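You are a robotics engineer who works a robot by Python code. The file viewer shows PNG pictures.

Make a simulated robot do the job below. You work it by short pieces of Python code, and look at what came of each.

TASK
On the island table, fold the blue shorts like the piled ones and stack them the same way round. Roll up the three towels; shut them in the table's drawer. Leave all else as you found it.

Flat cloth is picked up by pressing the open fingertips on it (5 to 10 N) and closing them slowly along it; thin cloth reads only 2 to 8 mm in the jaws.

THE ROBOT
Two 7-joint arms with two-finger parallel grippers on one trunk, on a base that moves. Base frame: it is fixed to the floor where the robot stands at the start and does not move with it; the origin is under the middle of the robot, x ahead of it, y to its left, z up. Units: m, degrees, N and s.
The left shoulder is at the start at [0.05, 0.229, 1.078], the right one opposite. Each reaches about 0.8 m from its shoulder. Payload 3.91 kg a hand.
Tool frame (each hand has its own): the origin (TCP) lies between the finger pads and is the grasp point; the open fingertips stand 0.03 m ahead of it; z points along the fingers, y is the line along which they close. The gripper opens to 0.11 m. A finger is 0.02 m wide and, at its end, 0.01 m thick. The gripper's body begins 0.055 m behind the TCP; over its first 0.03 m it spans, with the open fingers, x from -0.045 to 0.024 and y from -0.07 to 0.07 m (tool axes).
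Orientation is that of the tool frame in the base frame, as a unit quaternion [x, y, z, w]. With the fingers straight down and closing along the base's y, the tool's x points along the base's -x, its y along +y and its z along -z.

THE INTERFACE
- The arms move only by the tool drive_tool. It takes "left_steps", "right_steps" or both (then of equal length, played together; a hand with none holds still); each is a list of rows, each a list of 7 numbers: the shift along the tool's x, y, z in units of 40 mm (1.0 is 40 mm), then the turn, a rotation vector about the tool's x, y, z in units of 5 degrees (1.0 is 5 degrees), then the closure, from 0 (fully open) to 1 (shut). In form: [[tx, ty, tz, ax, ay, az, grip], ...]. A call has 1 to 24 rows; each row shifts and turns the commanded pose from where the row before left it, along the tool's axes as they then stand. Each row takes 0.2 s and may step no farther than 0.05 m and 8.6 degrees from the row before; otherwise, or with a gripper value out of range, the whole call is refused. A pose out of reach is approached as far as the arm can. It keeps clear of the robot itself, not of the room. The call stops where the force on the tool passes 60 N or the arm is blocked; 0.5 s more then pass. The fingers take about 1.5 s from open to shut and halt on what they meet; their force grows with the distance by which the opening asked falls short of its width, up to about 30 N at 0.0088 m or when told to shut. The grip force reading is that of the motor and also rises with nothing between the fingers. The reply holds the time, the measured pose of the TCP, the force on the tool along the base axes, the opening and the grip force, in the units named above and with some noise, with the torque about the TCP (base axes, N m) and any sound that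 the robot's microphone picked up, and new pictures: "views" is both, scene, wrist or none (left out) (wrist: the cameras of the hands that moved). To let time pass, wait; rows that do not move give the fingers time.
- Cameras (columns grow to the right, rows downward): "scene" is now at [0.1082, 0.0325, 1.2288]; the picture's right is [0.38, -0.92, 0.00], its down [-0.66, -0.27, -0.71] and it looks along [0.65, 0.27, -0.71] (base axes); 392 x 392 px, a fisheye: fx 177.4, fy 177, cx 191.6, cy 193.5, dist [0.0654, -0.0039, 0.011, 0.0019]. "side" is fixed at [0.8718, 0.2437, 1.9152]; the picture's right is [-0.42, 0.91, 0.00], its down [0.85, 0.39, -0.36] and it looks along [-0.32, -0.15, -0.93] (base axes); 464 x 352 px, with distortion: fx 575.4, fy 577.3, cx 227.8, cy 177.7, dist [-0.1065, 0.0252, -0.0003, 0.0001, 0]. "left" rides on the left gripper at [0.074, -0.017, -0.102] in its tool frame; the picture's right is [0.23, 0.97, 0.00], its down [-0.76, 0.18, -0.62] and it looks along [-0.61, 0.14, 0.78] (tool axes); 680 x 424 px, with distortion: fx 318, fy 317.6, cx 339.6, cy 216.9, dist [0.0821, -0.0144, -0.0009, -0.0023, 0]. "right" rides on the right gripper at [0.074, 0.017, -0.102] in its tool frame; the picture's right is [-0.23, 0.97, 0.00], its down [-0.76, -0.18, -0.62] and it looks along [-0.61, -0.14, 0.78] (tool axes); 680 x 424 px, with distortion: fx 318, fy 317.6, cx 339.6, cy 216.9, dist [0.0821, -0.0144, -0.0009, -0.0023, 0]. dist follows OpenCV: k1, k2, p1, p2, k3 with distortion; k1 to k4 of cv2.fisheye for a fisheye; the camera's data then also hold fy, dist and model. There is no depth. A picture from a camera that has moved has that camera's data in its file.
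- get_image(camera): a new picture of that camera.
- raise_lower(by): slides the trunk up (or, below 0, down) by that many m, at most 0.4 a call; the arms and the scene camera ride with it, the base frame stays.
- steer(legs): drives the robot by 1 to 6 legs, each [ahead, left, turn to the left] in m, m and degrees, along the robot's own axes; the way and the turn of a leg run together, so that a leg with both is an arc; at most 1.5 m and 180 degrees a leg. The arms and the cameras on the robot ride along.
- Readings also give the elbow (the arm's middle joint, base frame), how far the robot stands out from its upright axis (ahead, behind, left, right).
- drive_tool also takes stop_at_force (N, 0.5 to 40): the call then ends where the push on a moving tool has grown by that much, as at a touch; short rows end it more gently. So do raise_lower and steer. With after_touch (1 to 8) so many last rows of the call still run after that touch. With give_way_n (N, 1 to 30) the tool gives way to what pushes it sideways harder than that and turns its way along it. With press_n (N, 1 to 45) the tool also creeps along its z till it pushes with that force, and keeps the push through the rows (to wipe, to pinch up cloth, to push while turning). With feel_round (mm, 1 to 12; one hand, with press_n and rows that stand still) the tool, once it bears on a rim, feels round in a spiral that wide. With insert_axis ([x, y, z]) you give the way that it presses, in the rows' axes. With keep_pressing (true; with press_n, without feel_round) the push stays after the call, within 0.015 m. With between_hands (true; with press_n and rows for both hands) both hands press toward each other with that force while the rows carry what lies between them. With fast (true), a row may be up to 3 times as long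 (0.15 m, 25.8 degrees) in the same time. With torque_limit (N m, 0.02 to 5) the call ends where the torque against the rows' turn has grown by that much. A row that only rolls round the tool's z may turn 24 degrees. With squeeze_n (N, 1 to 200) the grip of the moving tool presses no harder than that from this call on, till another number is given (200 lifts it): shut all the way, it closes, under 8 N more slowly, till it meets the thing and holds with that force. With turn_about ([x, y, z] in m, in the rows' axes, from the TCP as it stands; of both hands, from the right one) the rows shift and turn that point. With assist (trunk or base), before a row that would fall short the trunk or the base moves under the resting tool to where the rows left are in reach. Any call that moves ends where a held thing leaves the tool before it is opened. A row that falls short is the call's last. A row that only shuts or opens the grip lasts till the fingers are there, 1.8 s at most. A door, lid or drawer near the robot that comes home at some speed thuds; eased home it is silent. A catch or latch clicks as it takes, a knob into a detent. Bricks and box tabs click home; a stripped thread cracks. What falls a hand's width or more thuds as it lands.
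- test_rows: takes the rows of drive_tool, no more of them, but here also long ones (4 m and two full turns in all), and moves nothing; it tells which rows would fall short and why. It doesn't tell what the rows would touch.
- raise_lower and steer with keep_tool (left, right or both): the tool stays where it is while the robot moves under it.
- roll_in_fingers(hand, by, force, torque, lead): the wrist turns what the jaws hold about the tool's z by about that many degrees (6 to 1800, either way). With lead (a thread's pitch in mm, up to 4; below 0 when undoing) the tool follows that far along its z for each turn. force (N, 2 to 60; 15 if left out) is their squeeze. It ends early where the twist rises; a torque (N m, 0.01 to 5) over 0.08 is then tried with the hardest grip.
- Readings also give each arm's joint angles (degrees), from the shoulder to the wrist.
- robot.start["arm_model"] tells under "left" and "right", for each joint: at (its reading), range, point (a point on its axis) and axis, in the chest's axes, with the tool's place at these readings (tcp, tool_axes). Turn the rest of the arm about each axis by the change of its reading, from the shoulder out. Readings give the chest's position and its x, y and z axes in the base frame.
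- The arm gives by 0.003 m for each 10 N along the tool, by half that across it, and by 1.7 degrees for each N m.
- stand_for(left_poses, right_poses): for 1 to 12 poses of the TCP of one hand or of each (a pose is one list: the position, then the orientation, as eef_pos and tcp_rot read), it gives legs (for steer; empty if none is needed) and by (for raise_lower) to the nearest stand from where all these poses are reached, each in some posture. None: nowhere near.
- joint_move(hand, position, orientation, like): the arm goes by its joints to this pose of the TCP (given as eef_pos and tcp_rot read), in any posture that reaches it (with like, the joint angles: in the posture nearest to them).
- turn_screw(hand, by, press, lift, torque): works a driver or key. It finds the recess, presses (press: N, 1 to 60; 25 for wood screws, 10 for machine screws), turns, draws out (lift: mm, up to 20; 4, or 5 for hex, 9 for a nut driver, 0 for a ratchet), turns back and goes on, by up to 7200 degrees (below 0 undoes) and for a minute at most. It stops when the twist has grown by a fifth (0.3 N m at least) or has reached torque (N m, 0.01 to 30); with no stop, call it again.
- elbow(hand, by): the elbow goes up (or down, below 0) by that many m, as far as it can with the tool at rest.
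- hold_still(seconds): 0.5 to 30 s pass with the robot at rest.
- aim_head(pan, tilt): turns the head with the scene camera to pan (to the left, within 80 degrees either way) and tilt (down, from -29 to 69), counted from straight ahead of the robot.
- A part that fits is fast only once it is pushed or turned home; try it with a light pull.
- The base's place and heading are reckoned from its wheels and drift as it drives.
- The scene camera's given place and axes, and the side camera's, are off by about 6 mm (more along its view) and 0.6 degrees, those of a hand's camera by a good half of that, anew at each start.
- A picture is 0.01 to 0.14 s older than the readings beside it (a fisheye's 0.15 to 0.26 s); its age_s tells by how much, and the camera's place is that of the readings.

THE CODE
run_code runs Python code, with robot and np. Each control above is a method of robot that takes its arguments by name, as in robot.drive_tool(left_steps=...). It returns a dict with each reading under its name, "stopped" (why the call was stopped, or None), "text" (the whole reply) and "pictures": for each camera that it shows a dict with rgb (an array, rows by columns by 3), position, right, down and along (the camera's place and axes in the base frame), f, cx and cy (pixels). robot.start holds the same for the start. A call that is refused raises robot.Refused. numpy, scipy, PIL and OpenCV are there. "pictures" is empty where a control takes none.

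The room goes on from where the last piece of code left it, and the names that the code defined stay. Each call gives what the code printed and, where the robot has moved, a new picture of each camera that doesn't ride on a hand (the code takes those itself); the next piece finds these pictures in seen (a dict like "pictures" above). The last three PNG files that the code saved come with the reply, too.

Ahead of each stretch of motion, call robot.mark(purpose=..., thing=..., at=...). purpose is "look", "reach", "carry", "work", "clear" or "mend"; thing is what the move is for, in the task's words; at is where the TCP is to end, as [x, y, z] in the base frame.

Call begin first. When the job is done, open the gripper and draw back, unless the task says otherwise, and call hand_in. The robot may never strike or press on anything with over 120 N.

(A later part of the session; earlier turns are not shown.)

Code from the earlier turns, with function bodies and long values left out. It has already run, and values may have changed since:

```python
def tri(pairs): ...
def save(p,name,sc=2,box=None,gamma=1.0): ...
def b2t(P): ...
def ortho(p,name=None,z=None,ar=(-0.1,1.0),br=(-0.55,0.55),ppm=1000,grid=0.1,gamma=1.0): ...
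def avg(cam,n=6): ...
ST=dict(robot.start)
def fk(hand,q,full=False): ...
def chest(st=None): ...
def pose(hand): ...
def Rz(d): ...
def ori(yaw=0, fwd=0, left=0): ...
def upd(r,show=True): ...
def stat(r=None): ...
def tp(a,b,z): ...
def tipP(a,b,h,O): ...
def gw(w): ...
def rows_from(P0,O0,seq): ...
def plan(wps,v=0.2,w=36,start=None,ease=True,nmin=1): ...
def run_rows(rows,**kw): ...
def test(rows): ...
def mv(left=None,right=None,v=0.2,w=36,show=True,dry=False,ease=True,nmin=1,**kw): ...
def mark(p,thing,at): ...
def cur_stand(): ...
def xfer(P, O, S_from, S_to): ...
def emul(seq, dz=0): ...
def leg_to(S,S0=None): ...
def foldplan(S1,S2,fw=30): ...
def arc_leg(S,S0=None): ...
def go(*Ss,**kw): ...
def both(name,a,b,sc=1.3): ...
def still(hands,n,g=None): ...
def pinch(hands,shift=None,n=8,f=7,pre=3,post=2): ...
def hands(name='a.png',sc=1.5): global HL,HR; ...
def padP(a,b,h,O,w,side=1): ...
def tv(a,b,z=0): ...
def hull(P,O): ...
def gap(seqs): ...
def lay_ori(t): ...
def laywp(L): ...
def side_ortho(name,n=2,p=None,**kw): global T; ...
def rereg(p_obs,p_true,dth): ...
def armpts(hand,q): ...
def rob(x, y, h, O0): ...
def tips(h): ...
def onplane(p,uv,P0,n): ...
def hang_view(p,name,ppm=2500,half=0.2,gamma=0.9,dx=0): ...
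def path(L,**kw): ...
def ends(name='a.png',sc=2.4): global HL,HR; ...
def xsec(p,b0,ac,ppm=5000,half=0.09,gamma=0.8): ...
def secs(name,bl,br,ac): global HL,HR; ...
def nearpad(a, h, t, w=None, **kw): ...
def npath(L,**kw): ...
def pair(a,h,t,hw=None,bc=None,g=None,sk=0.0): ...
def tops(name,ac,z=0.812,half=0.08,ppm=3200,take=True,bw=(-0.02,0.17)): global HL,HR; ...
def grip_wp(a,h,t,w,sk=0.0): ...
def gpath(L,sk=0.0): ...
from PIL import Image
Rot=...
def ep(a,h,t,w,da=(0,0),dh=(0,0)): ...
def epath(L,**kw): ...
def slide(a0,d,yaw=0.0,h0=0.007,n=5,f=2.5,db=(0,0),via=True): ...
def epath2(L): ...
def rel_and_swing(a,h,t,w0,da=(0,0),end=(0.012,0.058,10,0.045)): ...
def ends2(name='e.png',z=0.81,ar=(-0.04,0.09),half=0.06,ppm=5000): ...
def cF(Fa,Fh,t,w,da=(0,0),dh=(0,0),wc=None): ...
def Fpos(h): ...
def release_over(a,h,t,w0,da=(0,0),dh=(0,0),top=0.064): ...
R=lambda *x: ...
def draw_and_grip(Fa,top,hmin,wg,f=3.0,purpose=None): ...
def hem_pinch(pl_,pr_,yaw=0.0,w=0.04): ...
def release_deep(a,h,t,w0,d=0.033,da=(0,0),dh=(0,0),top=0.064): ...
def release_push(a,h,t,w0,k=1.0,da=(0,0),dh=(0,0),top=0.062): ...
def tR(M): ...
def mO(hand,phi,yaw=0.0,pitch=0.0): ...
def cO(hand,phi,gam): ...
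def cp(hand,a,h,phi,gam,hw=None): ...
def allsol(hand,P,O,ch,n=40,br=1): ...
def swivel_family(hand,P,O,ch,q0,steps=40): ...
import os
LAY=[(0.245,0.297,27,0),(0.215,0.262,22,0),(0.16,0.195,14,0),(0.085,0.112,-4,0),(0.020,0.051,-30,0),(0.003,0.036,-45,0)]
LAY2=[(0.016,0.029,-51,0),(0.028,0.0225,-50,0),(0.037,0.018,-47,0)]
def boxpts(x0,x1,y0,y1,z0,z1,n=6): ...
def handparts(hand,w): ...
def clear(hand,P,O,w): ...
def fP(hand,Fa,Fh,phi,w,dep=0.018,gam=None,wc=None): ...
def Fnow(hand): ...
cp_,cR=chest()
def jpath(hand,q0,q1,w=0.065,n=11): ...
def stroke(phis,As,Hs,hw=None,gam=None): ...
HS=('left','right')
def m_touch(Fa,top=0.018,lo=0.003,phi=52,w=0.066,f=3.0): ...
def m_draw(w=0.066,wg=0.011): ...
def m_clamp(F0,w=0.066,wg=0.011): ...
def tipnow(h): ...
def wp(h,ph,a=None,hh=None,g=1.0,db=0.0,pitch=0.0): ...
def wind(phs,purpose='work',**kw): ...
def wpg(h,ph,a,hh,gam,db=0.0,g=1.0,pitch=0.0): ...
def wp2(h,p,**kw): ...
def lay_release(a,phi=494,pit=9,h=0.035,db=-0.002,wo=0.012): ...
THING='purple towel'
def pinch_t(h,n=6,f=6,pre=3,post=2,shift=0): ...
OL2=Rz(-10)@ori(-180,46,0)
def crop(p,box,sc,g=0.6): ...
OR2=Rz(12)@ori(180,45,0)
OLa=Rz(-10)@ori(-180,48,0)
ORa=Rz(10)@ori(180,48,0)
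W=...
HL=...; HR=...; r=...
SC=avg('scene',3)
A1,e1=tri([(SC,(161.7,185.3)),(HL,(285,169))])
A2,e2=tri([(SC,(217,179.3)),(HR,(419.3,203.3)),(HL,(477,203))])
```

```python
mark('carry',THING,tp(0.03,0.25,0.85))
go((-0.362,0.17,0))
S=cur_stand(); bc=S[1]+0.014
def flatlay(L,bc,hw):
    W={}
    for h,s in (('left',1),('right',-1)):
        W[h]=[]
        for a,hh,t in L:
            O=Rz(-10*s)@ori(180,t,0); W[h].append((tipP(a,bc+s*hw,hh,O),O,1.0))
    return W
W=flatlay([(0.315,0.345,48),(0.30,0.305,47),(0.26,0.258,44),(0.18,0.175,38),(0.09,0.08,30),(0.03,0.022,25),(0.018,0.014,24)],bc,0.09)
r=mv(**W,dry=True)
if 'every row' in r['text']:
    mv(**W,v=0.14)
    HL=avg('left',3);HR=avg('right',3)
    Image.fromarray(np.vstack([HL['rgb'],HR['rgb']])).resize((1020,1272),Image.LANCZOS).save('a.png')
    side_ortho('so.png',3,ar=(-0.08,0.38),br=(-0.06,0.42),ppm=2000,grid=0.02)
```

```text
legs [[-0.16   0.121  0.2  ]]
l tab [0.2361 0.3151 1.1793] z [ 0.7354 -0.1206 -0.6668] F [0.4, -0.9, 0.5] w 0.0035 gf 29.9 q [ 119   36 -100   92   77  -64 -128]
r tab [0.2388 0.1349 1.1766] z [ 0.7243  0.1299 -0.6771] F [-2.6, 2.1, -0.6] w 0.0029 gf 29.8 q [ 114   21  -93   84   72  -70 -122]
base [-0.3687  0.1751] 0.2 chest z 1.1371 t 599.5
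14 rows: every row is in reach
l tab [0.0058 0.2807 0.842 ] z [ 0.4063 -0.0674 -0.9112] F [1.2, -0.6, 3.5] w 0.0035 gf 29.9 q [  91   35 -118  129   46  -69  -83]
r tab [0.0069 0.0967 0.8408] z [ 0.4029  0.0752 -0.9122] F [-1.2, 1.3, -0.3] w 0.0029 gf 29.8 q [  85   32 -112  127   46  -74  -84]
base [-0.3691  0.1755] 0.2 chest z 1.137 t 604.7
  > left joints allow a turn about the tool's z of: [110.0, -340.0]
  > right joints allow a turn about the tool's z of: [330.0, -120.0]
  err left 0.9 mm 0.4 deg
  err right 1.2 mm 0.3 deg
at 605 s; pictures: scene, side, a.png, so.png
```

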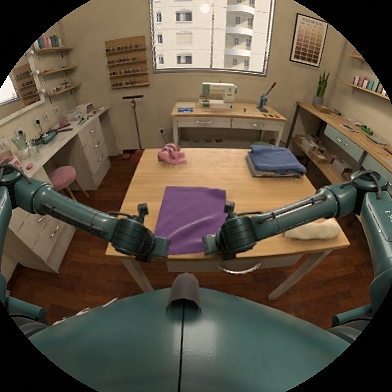

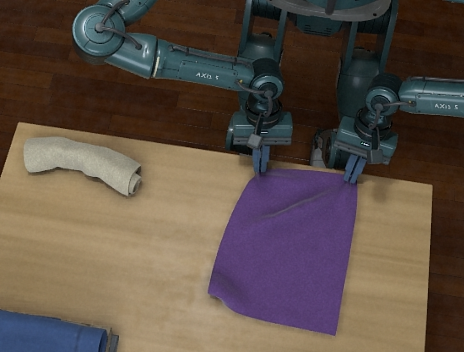

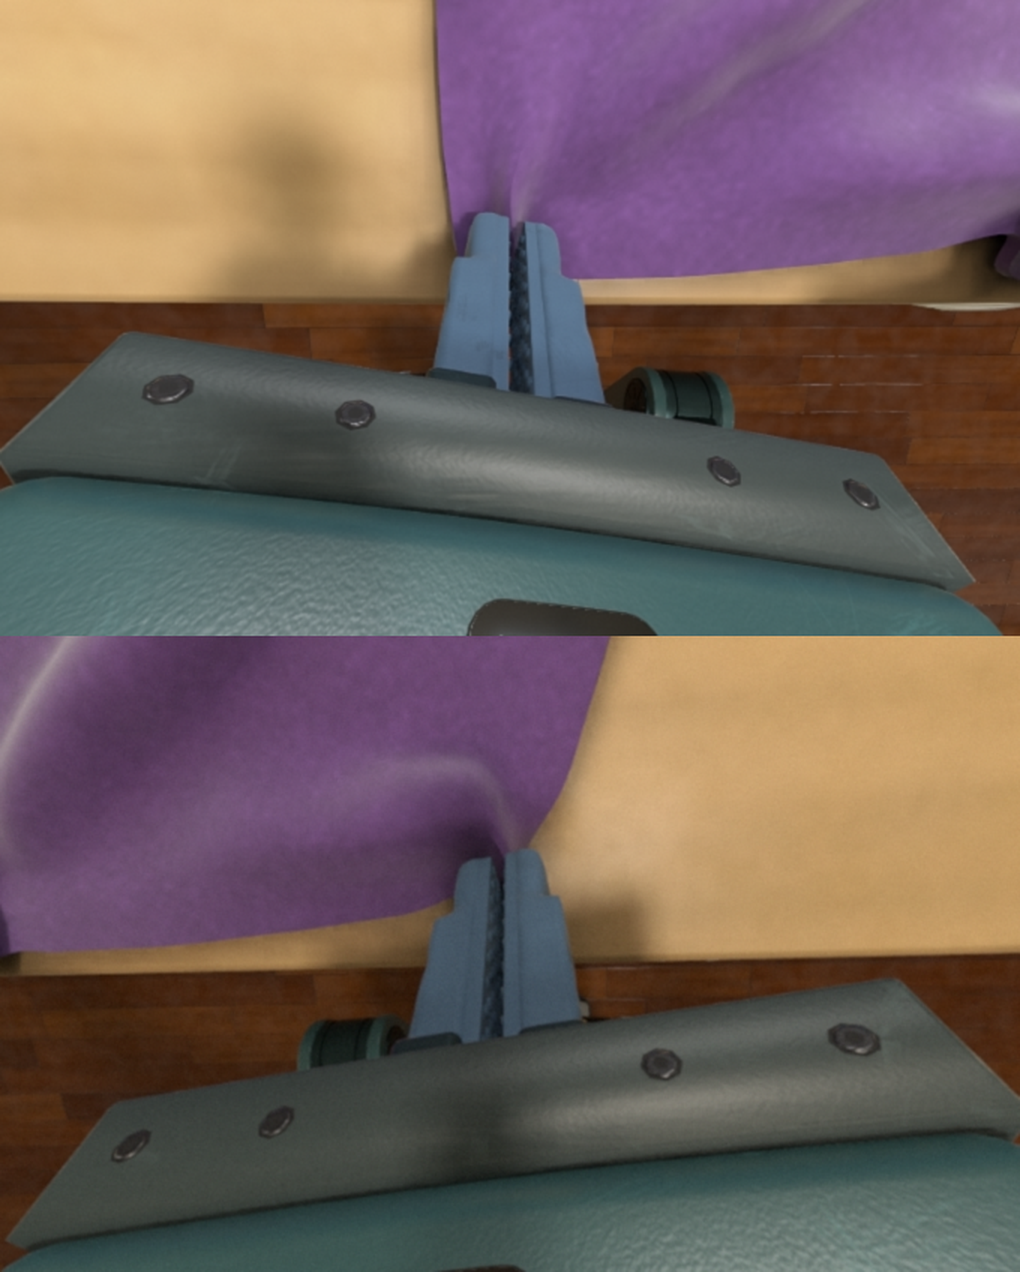

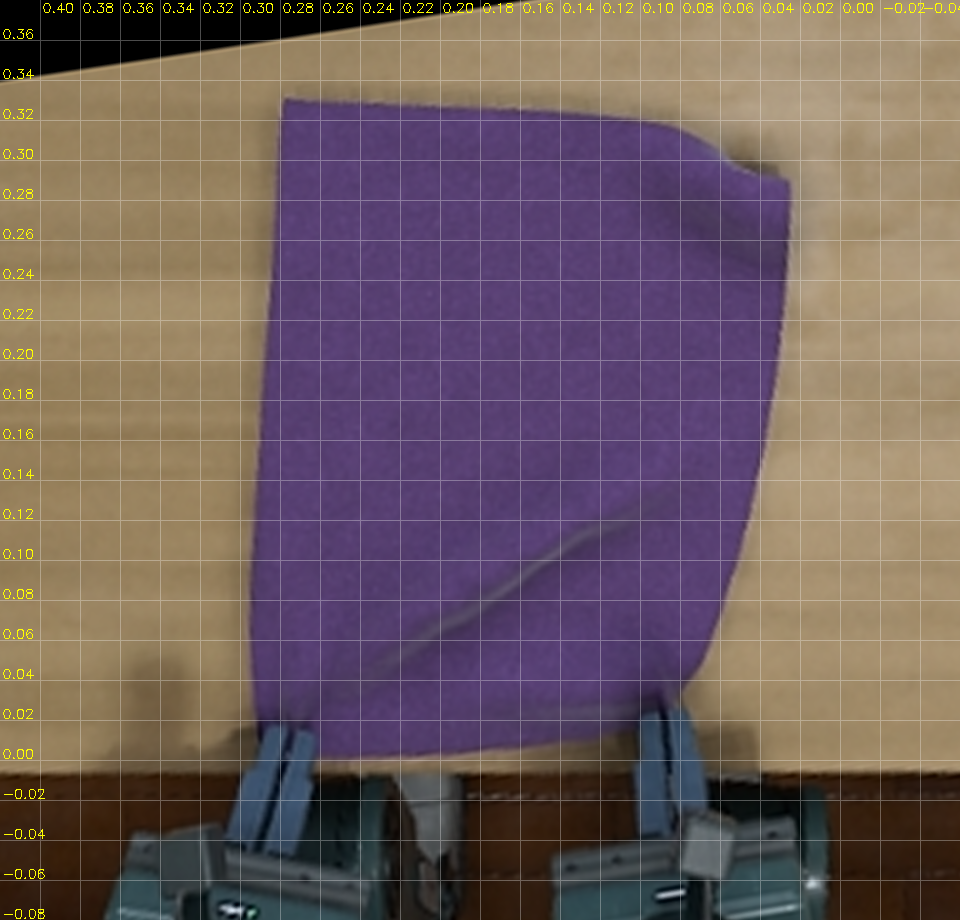

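```python
W={}
for h,s,a,b in (('left',1,-0.042,bc+0.09-0.008),('right',-1,-0.042,bc-0.09-0.012)):
    O=pose(h)[1]; W[h]=[(tipP(0.005,bc+s*0.09-0.002,0.02,O),O,1.0),(tipP(a,b,0.016,O),O,1.0)]
r=mv(**W,dry=True)
if 'every row' in r['text']:
    mark('work',THING,W['left'][-1][0])
    mv(**W,v=0.09)
    side_ortho('so.png',3,ar=(-0.08,0.38),br=(-0.06,0.42),ppm=2000,grid=0.02)
```

```text
3 rows: every row is in reach
l tab [-0.054   0.2737  0.8424] z [ 0.4024 -0.0669 -0.913 ] F [0.7, -2.0, 0.6] w 0.0035 gf 30.2 q [  88   33 -119  139   41  -78  -74]
r tab [-0.0538  0.085   0.8438] z [ 0.4026  0.0737 -0.9124] F [-1.4, 2.3, -0.8] w 0.0029 gf 30.7 q [  84   33 -115  138   41  -81  -75]
base [-0.3691  0.1755] 0.2 chest z 1.1374 t 606.2
  > left joints allow a turn about the tool's z of: [130.0, -330.0]
  > right joints allow a turn about the tool's z of: [330.0, -130.0]
  err left 1.1 mm 0.3 deg
  err right 0.5 mm 0.2 deg
at 606 s; pictures: scene, side, so.png
```

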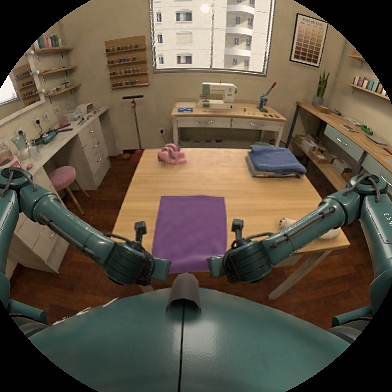

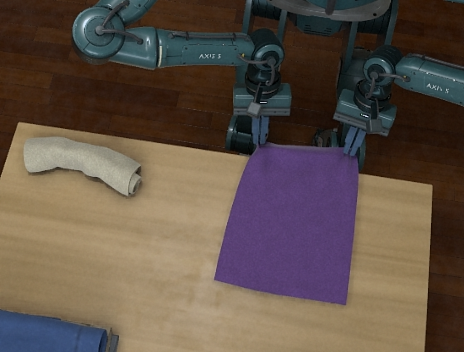

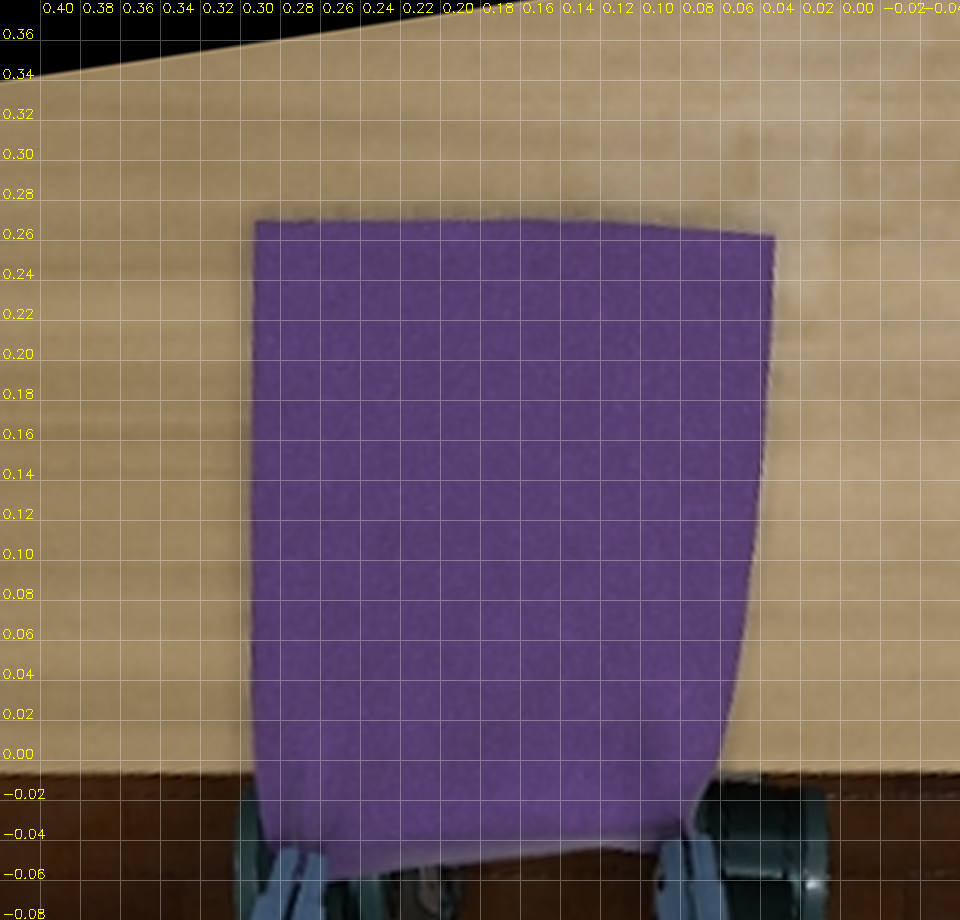

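```python
BC=0.170;HWt=0.105
mark('reach',THING,ep(0.235,0.01,0,0.04)[0][0])
run_rows(still(HS,1,gw(0.025)))
W={}
for h,s in (('left',1),('right',-1)):
    P,O=pose(h); Om_=ori(-140*s,14,0); O2=ori(-90*s,0,0)
    W[h]=[(P+np.array([0,0,0.03]),O,gw(0.03)),(tipP(0.07,BC+s*0.10,0.075,Om_),Om_,gw(0.04)),(tipP(0.205,BC+s*0.102,0.05,O2),O2,gw(0.04))]
r=mv(**W,dry=True,w=42)
if 'every row' in r['text']:
    mv(**W,w=42,v=0.18)
    def corners(name='e.png',ar=(0.2,0.31),z=0.803,g=0.7):
        ims=[]
        for hd,s in (('left',1),('right',-1)):
            p=avg(hd,3); bc_=BC+s*0.11
            ortho(p,'_t.png',z=z,ar=ar,br=(bc_-0.06,bc_+0.06),ppm=5000,grid=0.01,gamma=g)
            ims.append(np.array(Image.open('_t.png').convert('RGB')))
        os.remove('_t.png'); n=min(i.shape[0] for i in ims)
        Image.fromarray(np.hstack([i[:n] for i in ims])).save(name)
    corners()
    side_ortho('so.png',3,ar=(-0.08,0.38),br=(-0.06,0.42),ppm=2000,grid=0.02)
```

```text
14 rows: every row is in reach
l tab [0.2051 0.2718 0.8798] z [-0.0009 -0.0056 -1.    ] F [-0.3, -0.3, 0.1] w 0.0406 gf 0.2 q [ 85  16 -94  61  88 -83 -45]
r tab [0.2049 0.0672 0.8787] z [-0.006  -0.0019 -1.    ] F [0.2, 0.2, -0.4] w 0.04 gf 0.0 q [ 83  18 -91  63  86 -85 -45]
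base [-0.3691  0.1755] 0.2 chest z 1.1358 t 610.6
  > left joints allow a turn about the tool's z of: [120.0, -210.0]
  > right joints allow a turn about the tool's z of: [220.0, -120.0]
  err left 0.3 mm 0.3 deg
  err right 1.5 mm 0.4 deg
at 611 s; pictures: scene, side, e.png, so.png
```

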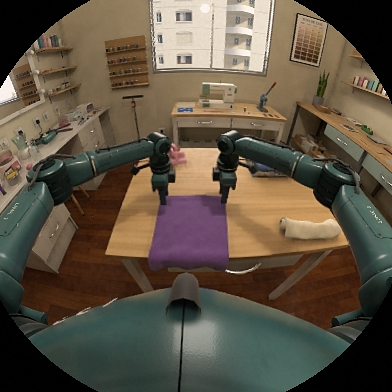

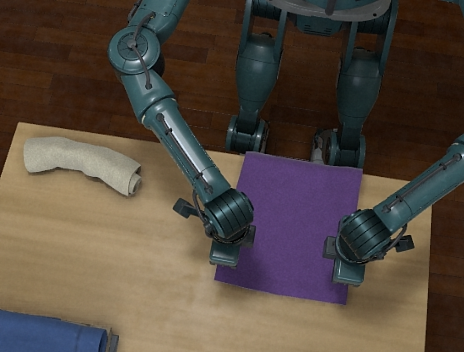

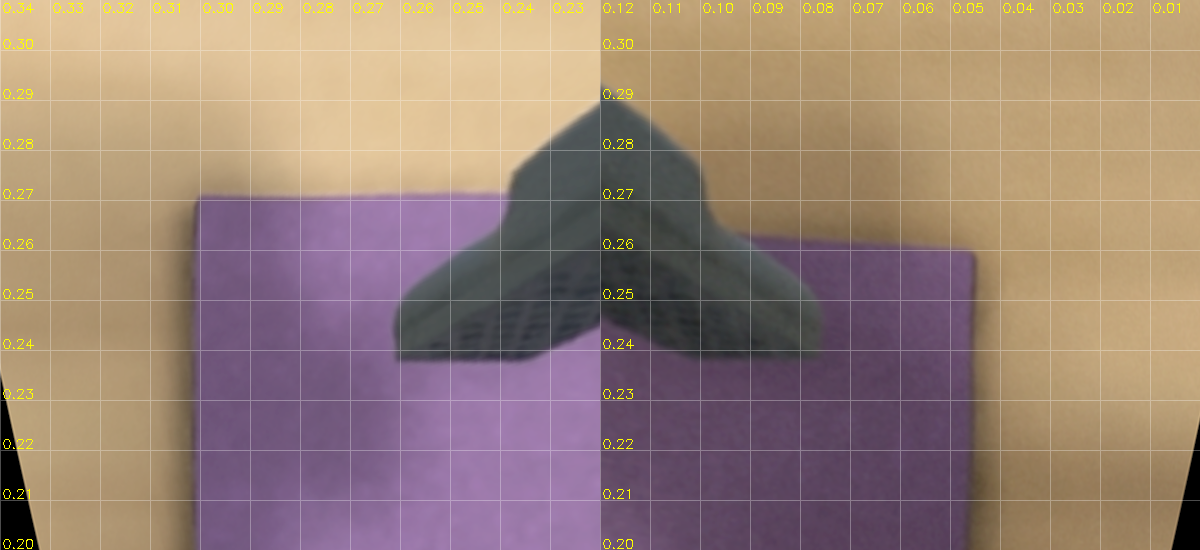

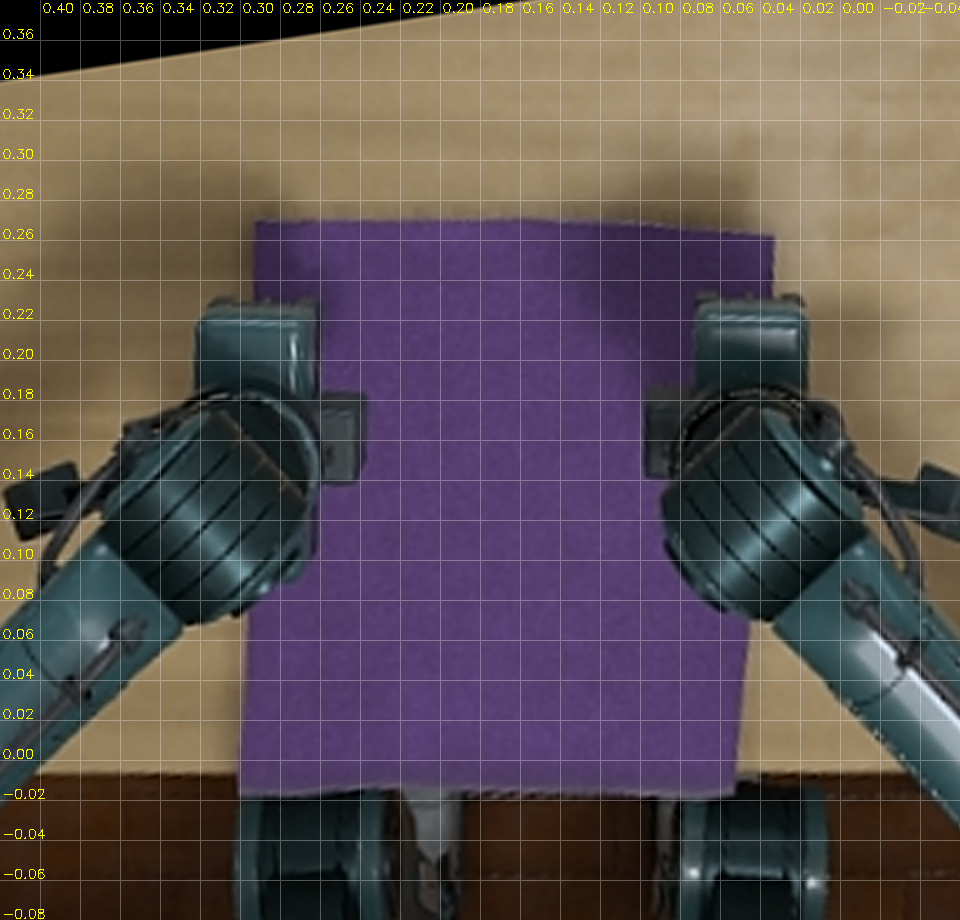

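```python
BC=0.173;HWt=0.1035
AE={'left':-0.009,'right':-0.014}
ok=hem_pinch((0.2355,0.277),(0.226,0.069))
print(ok)
if ok:
    pp=epath2([(0.245,0.05,3,0),(0.25,0.16,12,0),(0.26,0.26,24,0),(0.27,0.305,29,0)])
    r=mv(**pp,dry=True)
    if 'every row' in r['text']:
        mark('work',THING,pp['left'][-1][0])
        mv(**pp,v=0.15)
    hands('a.png',1.2)
    save(avg('scene',2),'sc.png',4,box=(110,70,280,260),gamma=0.7)
```

```text
l tab [0.2361 0.2767 0.8365] z [ 0.004  -0.0021 -1.    ] F [-0.7, -1.2, 7.4] w 0.0064 gf 4.7 q [ 80   8 -95  44  88 -79 -55]
r tab [0.2267 0.0694 0.8313] z [ 0.0084 -0.0013 -1.    ] F [0.0, -0.5, 6.2] w 0.0058 gf 4.8 q [ 78  12 -91  50  83 -80 -51]
base [-0.3692  0.1754] 0.2 chest z 1.138 t 620.6
  > left_mean force: [-0.56, -1.02, 6.65]
  > right_mean force: [0.52, -0.25, 6.7]
  > left joints allow a turn about the tool's z of: [110.0, -220.0]
  > right joints allow a turn about the tool's z of: [220.0, -120.0]
True
9 rows: every row is in reach
l tab [0.2478 0.2762 1.1297] z [ 0.4804  0.006  -0.877 ] F [0.4, -0.5, 0.1] w 0.0058 gf 3.8 q [108  20 -89  72  81 -84 -39]
r tab [0.2432 0.0681 1.1274] z [ 0.4808  0.0057 -0.8768] F [-1.5, 1.3, -0.9] w 0.0058 gf 4.3 q [104  23 -83  75  77 -87 -38]
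base [-0.3691  0.1755] 0.2 chest z 1.1376 t 623.5
  > left joints allow a turn about the tool's z of: [130.0, -210.0]
  > right joints allow a turn about the tool's z of: [230.0, -130.0]
  err left 3.8 mm 0.4 deg
  err right 4.4 mm 0.4 deg
at 624 s; pictures: scene, side, a.png, sc.png
```

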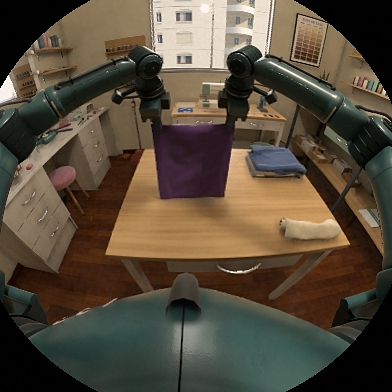

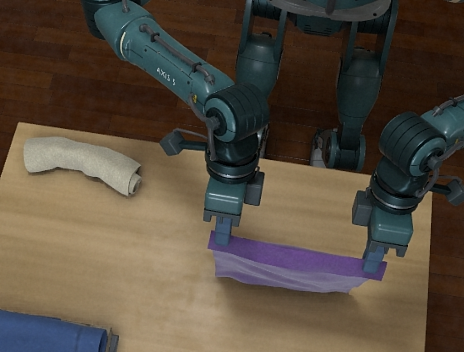

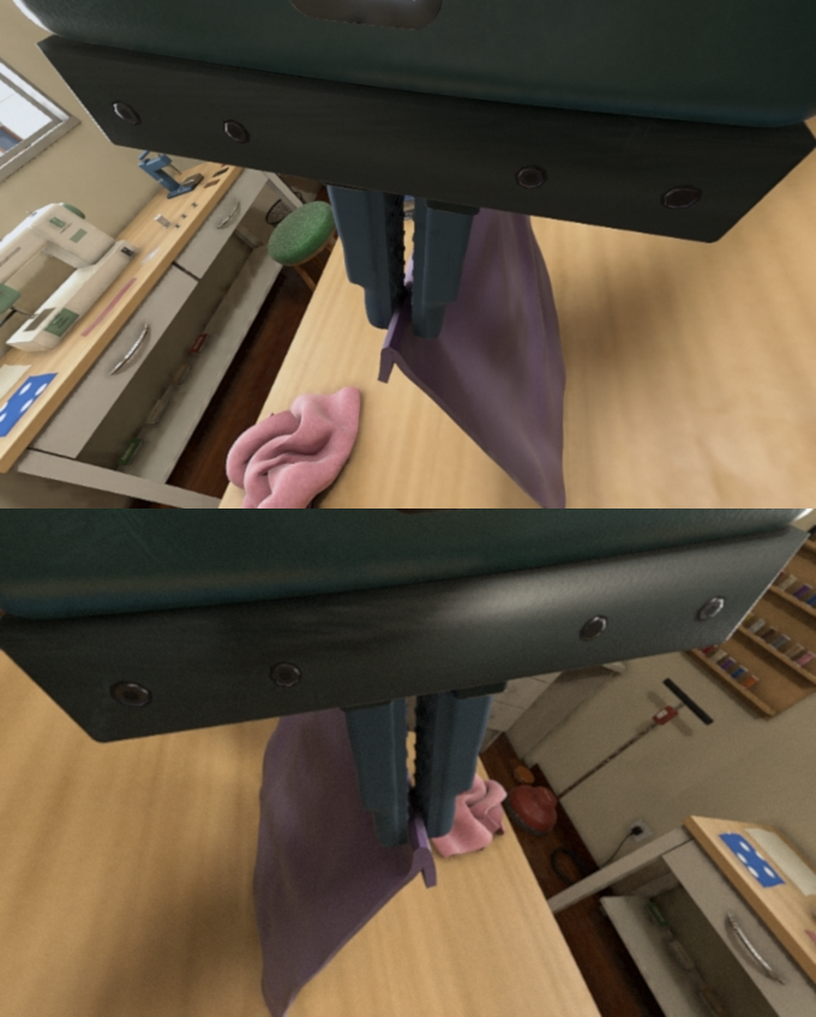

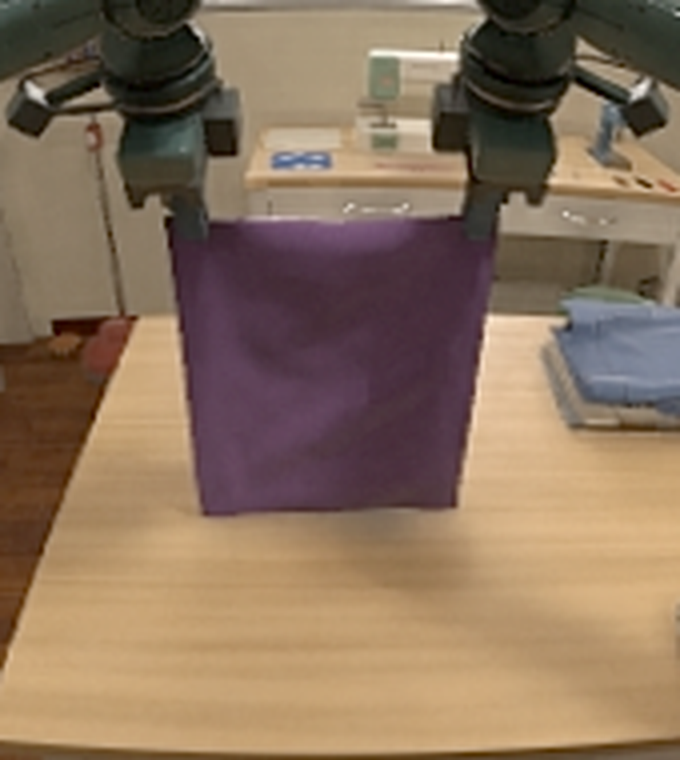

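```python
pp=epath2(LAY+LAY2)
r=mv(**pp,dry=True)
if 'every row' in r['text']:
    mark('work',THING,pp['left'][-1][0])
    mv(**epath2(LAY),v=0.14,show=False)
    mv(**epath2(LAY2),v=0.05)
    hands('a.png',1.2)
    def zoomends(name='z.png',g=0.7):
        f=lambda p,box:np.array(Image.fromarray((255*(p['rgb'][::-1,::-1]/255.)**g).astype(np.uint8)).crop(box).resize((700,650),Image.LANCZOS))
        Image.fromarray(np.hstack([f(HL,(280,220,420,350)),f(HR,(270,225,410,355))])).save(name)
    zoomends()
    side_ortho('so.png',3,ar=(-0.08,0.32),br=(-0.04,0.40),ppm=2000,grid=0.02,gamma=0.7)
```

```text
15 rows: every row is in reach
l tab [0.0503 0.2764 0.8398] z [-0.7322  0.0014 -0.6811] F [-1.4, -1.0, 1.5] w 0.0038 gf 30.2 q [  75   15  -96   59  115 -108  -44]
r tab [0.0459 0.0694 0.8378] z [-0.7313 -0.0012 -0.6821] F [1.6, -1.7, 0.9] w 0.0054 gf 3.4 q [  74   17  -96   62  115 -107  -43]
base [-0.3691  0.1755] 0.2 chest z 1.1373 t 632.1
  > left joints allow a turn about the tool's z of: [130.0, -230.0]
  > right joints allow a turn about the tool's z of: [230.0, -130.0]
  err left 0.8 mm 0.1 deg
  err right 1.1 mm 0.1 deg
at 632 s; pictures: scene, side, a.png, z.png, so.png
```

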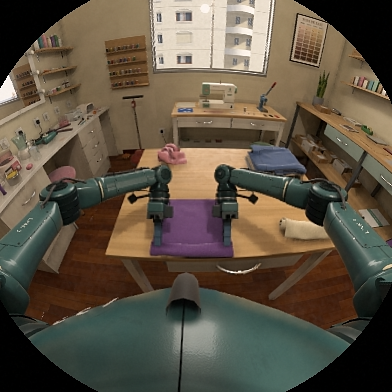

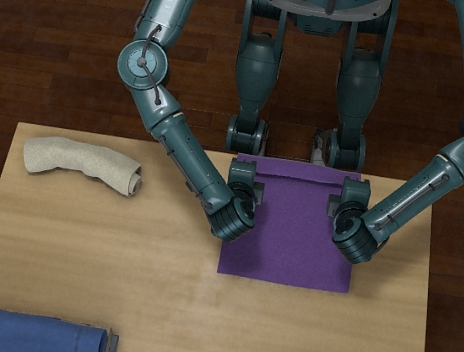

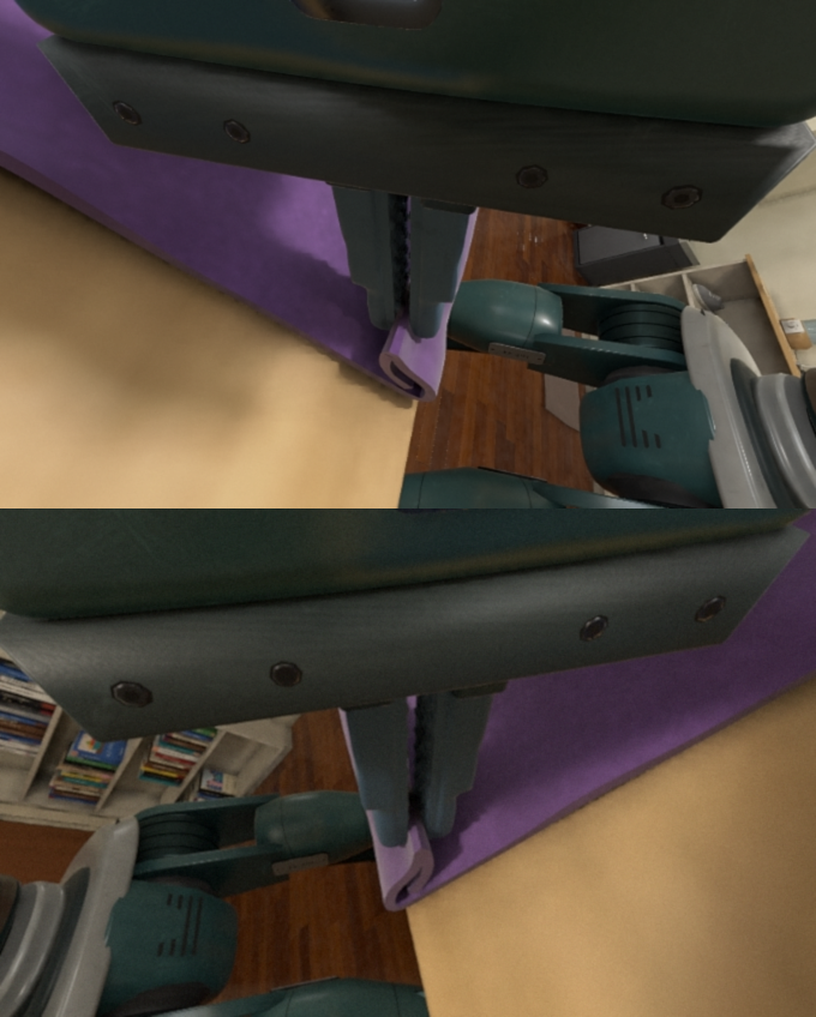

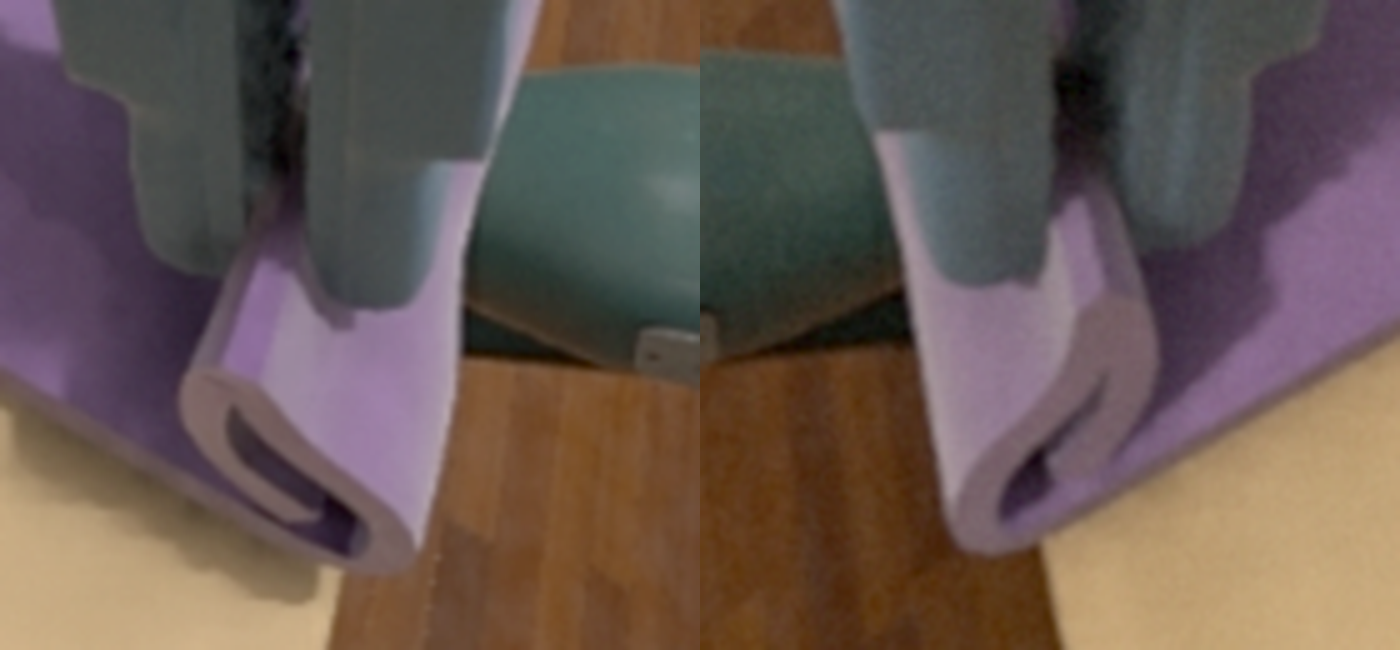

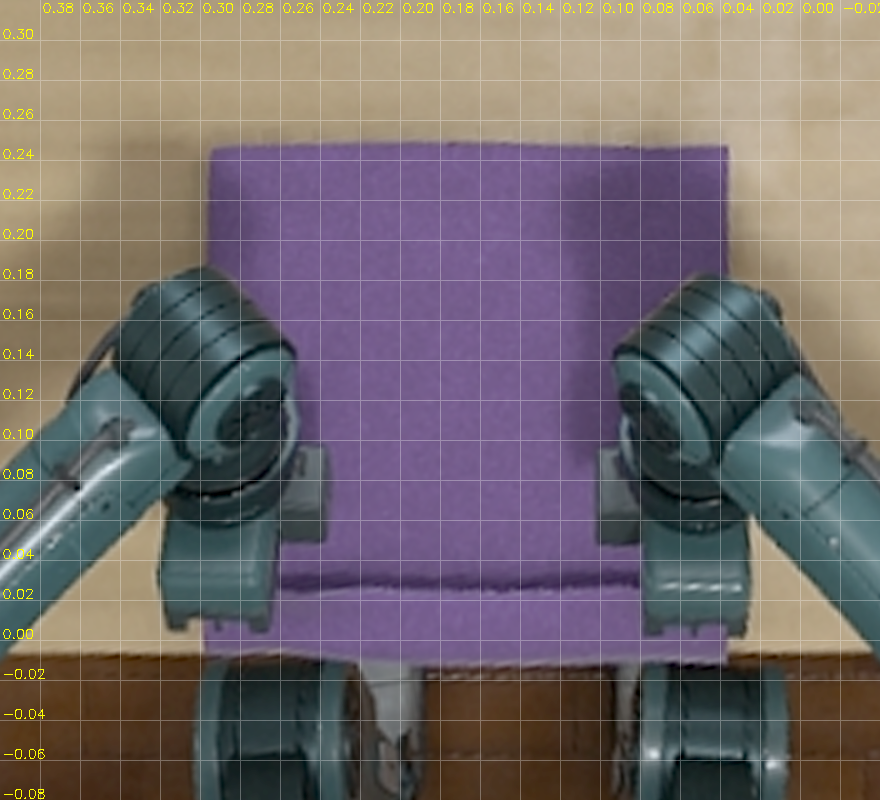

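```python
def core_release():
    mark('clear',THING,ep(0.025,0.06,0,0.066)[0][0])
    run_rows(still(['left','right'],1,gw(0.013)))
    mv(**epath2([(0.048,0.032,-44,0.013),(0.042,0.05,-22,0.03),(0.025,0.062,0,0.066)]),v=0.1,w=42)
core_release()
hands('a.png',1.2)
def ends3(name='e.png',z=0.80,ar=(-0.04,0.09),g=0.7):
    ims=[]
    for hd,s in (('left',1),('right',-1)):
        p=avg(hd,3); bc_=BC+s*0.10
        ortho(p,'_t.png',z=z,ar=ar,br=(bc_-0.06,bc_+0.06),ppm=5000,grid=0.01,gamma=g)
        ims.append(np.array(Image.open('_t.png').convert('RGB')))
    os.remove('_t.png'); n=min(i.shape[0] for i in ims)
    Image.fromarray(np.hstack([i[:n] for i in ims])).save(name)
ends3(z=0.805)
```

```text
l tab [0.0166 0.2764 0.8942] z [ 0.0016  0.0012 -1.    ] F [-0.4, -0.8, 0.4] w 0.0666 gf 0.0 q [ 89  35 -99 115  85 -82 -10]
r tab [0.0108 0.0697 0.8918] z [-0.0021 -0.004  -1.    ] F [0.1, -0.2, -0.8] w 0.0662 gf 0.0 q [ 87  36 -98 116  84 -83  -8]
base [-0.3691  0.1755] 0.2 chest z 1.1366 t 634.7
  > left joints allow a turn about the tool's z of: [160.0, -180.0]
  > right joints allow a turn about the tool's z of: [180.0, -160.0]
  err left 0.7 mm 0.2 deg
  err right 0.3 mm 0.5 deg
at 635 s; pictures: scene, side, a.png, e.png
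```

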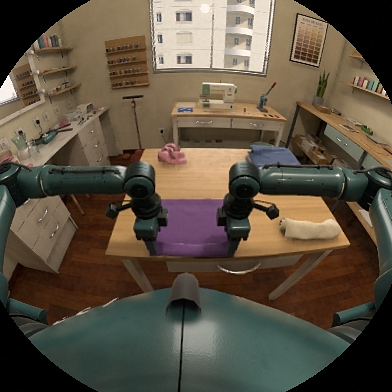

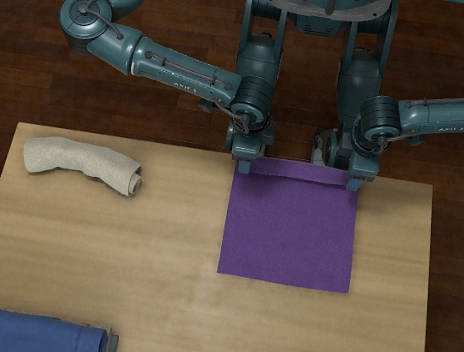

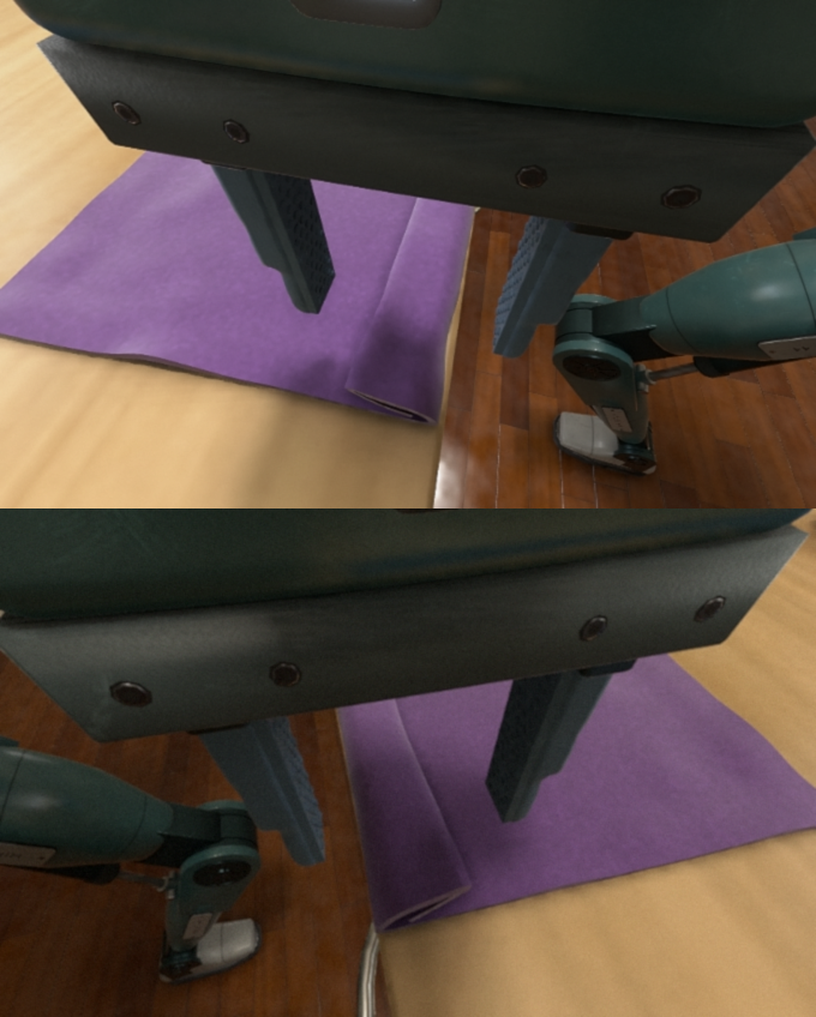

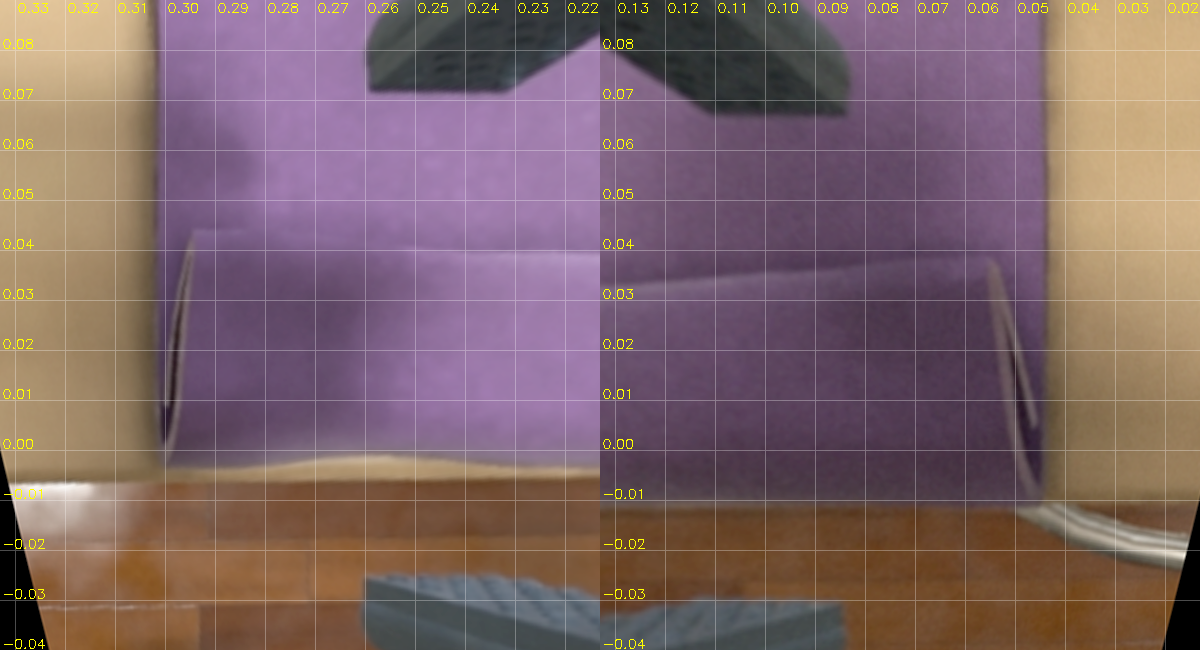

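```python
AE={'left':-0.007,'right':-0.012};BE={'left':0.301,'right':0.045}
def to_mandrel():
    global cp_,cR
    cp_,cR=ch=chest(); out={}
    for h in HS:
        P,O,g=fP(h,0.016,0.075,50,0.066,dep=-0.004)
        F=swivel_family(h,P,O,ch,[-15,35,-5,125,-90,55,-100],25)
        q1=F[np.argmin(np.abs(F[:,5]-50)+1000*(F[:,6]<-172))]
        q0=np.array(ST[h+'_joint angles']); c=[];bb=[]
        for k in np.linspace(0,1,21):
            p,o=fk(h,q0+(q1-q0)*k); P_=cp_+cR@p; O_=cR@o
            c.append(min(clear(h,P_,O_,0.066).values())); bb.append(b2t(P_+0.03*O_[:,2])[1]-BC)
        print(h,np.round(q1),'min clear',min(c),'b',np.round([min(bb),max(bb)],3))
        out[h]=(P,O,q1,min(c))
    if min(v[3] for v in out.values())<0.035: return False
    for h in HS:
        P,O,q1,_=out[h]
        mark('reach',THING,P)
        r=robot.joint_move(hand=h,position=[float(x) for x in P],orientation=[float(x) for x in Rot.from_matrix(O).as_quat()],like=[float(x) for x in q1])
        upd(r,False)
        if r.get('stopped'): print(r['stopped']); return False
    stat(); return True
if to_mandrel():
    hands('a.png',1.2); ends3(z=0.80)
```

```text
left [-16.  47.  -6. 131. -96.  48. -93.] min clear 0.0475 b [-0.024  0.126]
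right [-20.  47.  -4. 132. -95.  47. -94.] min clear 0.0475 b [-0.126  0.022]
l tab [-0.0327  0.3239  0.8757] z [ 0.3663 -0.8197 -0.4404] F [-0.3, -2.2, -0.7] w 0.0666 gf 0.2 q [-16  48  -7 131 -95  47 -93]
r tab [-0.0371  0.0218  0.8729] z [ 0.3701  0.8184 -0.4396] F [0.0, -0.2, -1.1] w 0.0662 gf 0.0 q [-19  48  -5 131 -95  46 -94]
base [-0.3691  0.1755] 0.2 chest z 1.137 t 643.9
at 644 s; pictures: scene, side, a.png, e.png
```

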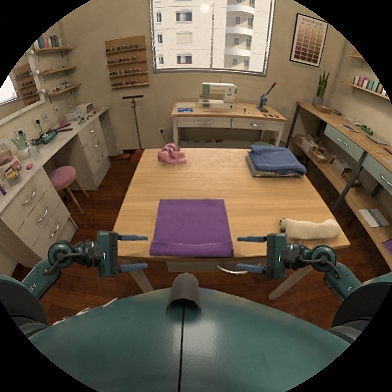

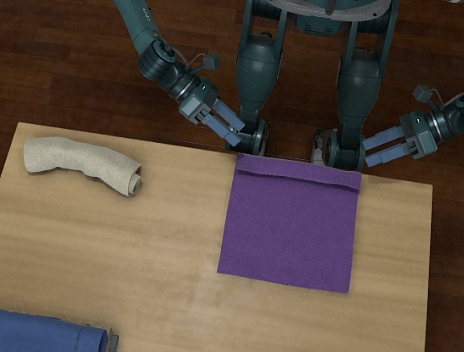

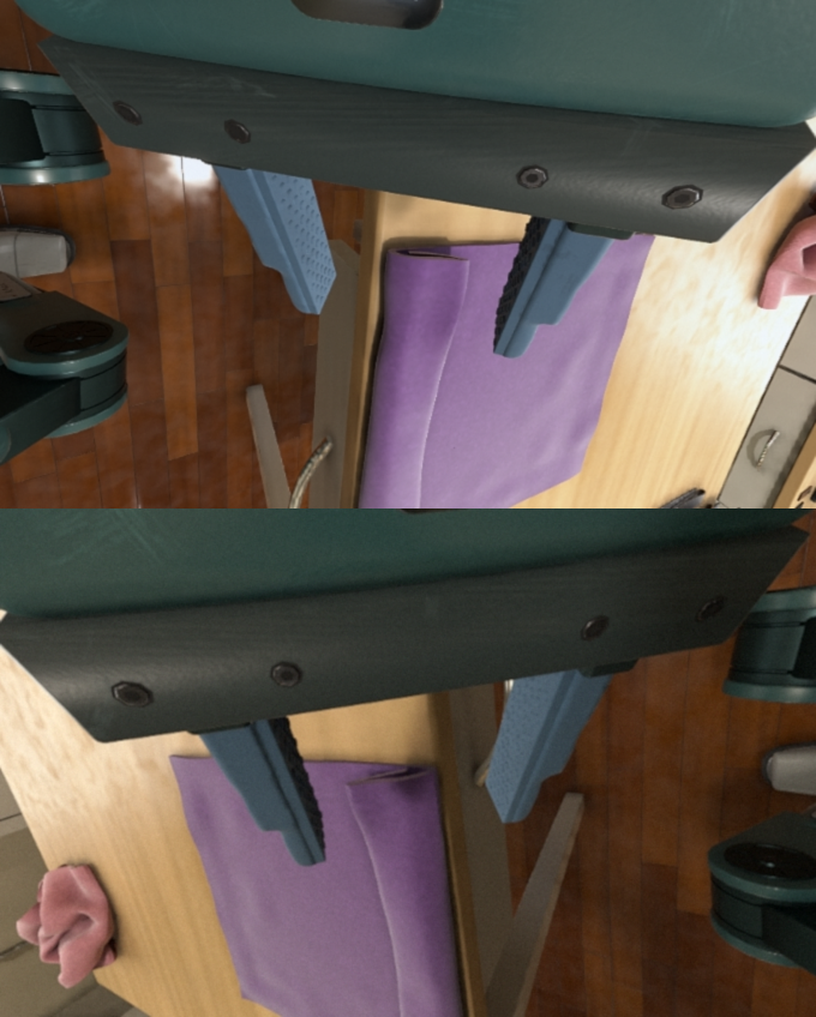

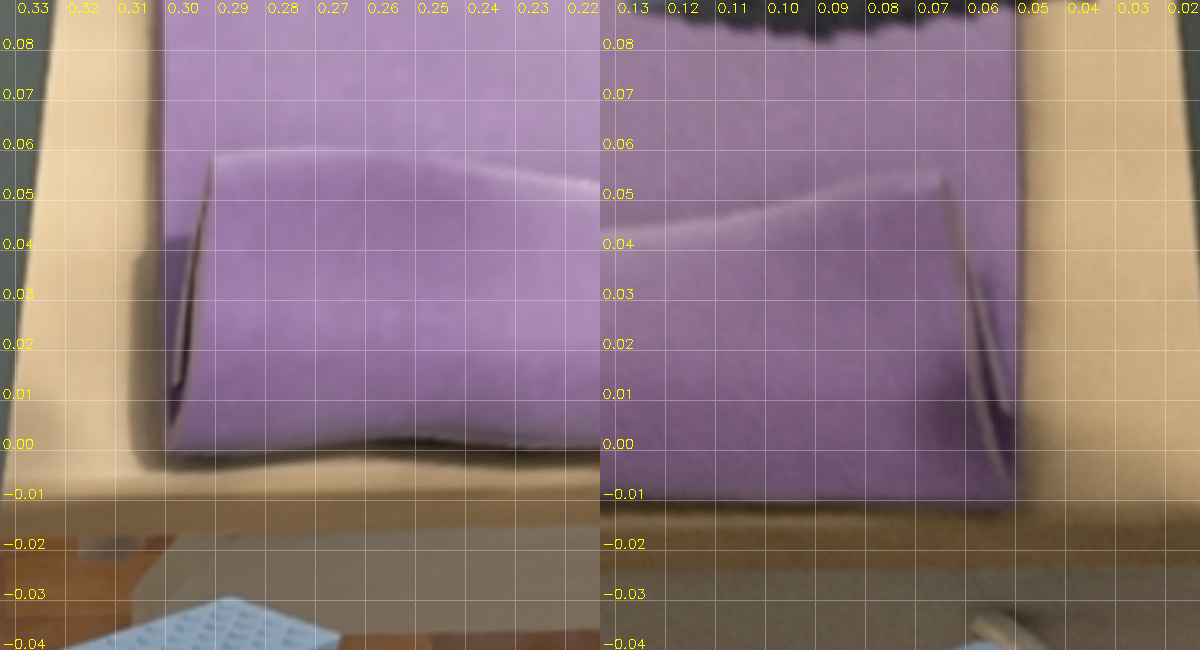

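```python
BE={'left':0.301,'right':0.047};AE={'left':-0.0075,'right':-0.0125}
m_touch((0.0325,0.030),top=0.016,lo=0.003)
ok=all(-0.001<Fnow(h)[2]<0.012 for h in HS)
if ok:
    F0=m_draw()
    hands('d.png',1.2)
    m_clamp(F0)
    hands('a.png',1.2)
```

```text
[{'up': 0.008, 'low': 0.0195, 'body': 0.0066, 'back': 0.0195, 'cam': 0.0985}, {'up': 0.008, 'low': 0.022, 'body': 0.0079, 'back': 0.0211, 'cam': 0.1001}]
stopped in row 5 (right hand): the force on the tool changed by as much as was asked; the commanded pose now lies on the row's line, as far along as the tool got
stopped in row 2 (left hand): the force on the tool changed by as much as was asked; the commanded pose now lies on the row's line, as far along as the tool got
left F [0.0335 0.0181 0.0047] df [ 0.3 -0.1  1.9]
right F [0.0306 0.0173 0.0097] df [-0.4  0.4  1.4]
drawn [0.8, -2.2, 2.0] [-0.1, 0.7, 1.0] [array([0.0047, 0.017 , 0.0035]), array([0.0055, 0.0179, 0.0093])]
l tab [-0.0297  0.3013  0.8162] z [ 0.5046 -0.8183 -0.2753] F [0.1, -2.5, 0.3] w 0.0118 gf 30.0 q [ -22   37  -13  121  -89   33 -135]
r tab [-0.0355  0.0458  0.8189] z [ 0.4999  0.8222 -0.2724] F [-1.3, 0.6, -0.7] w 0.0115 gf 29.8 q [ -24   37  -11  122  -88   34 -136]
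base [-0.3691  0.1755] 0.2 chest z 1.137 t 652.1
at 652 s; pictures: scene, side, d.png, a.png
```

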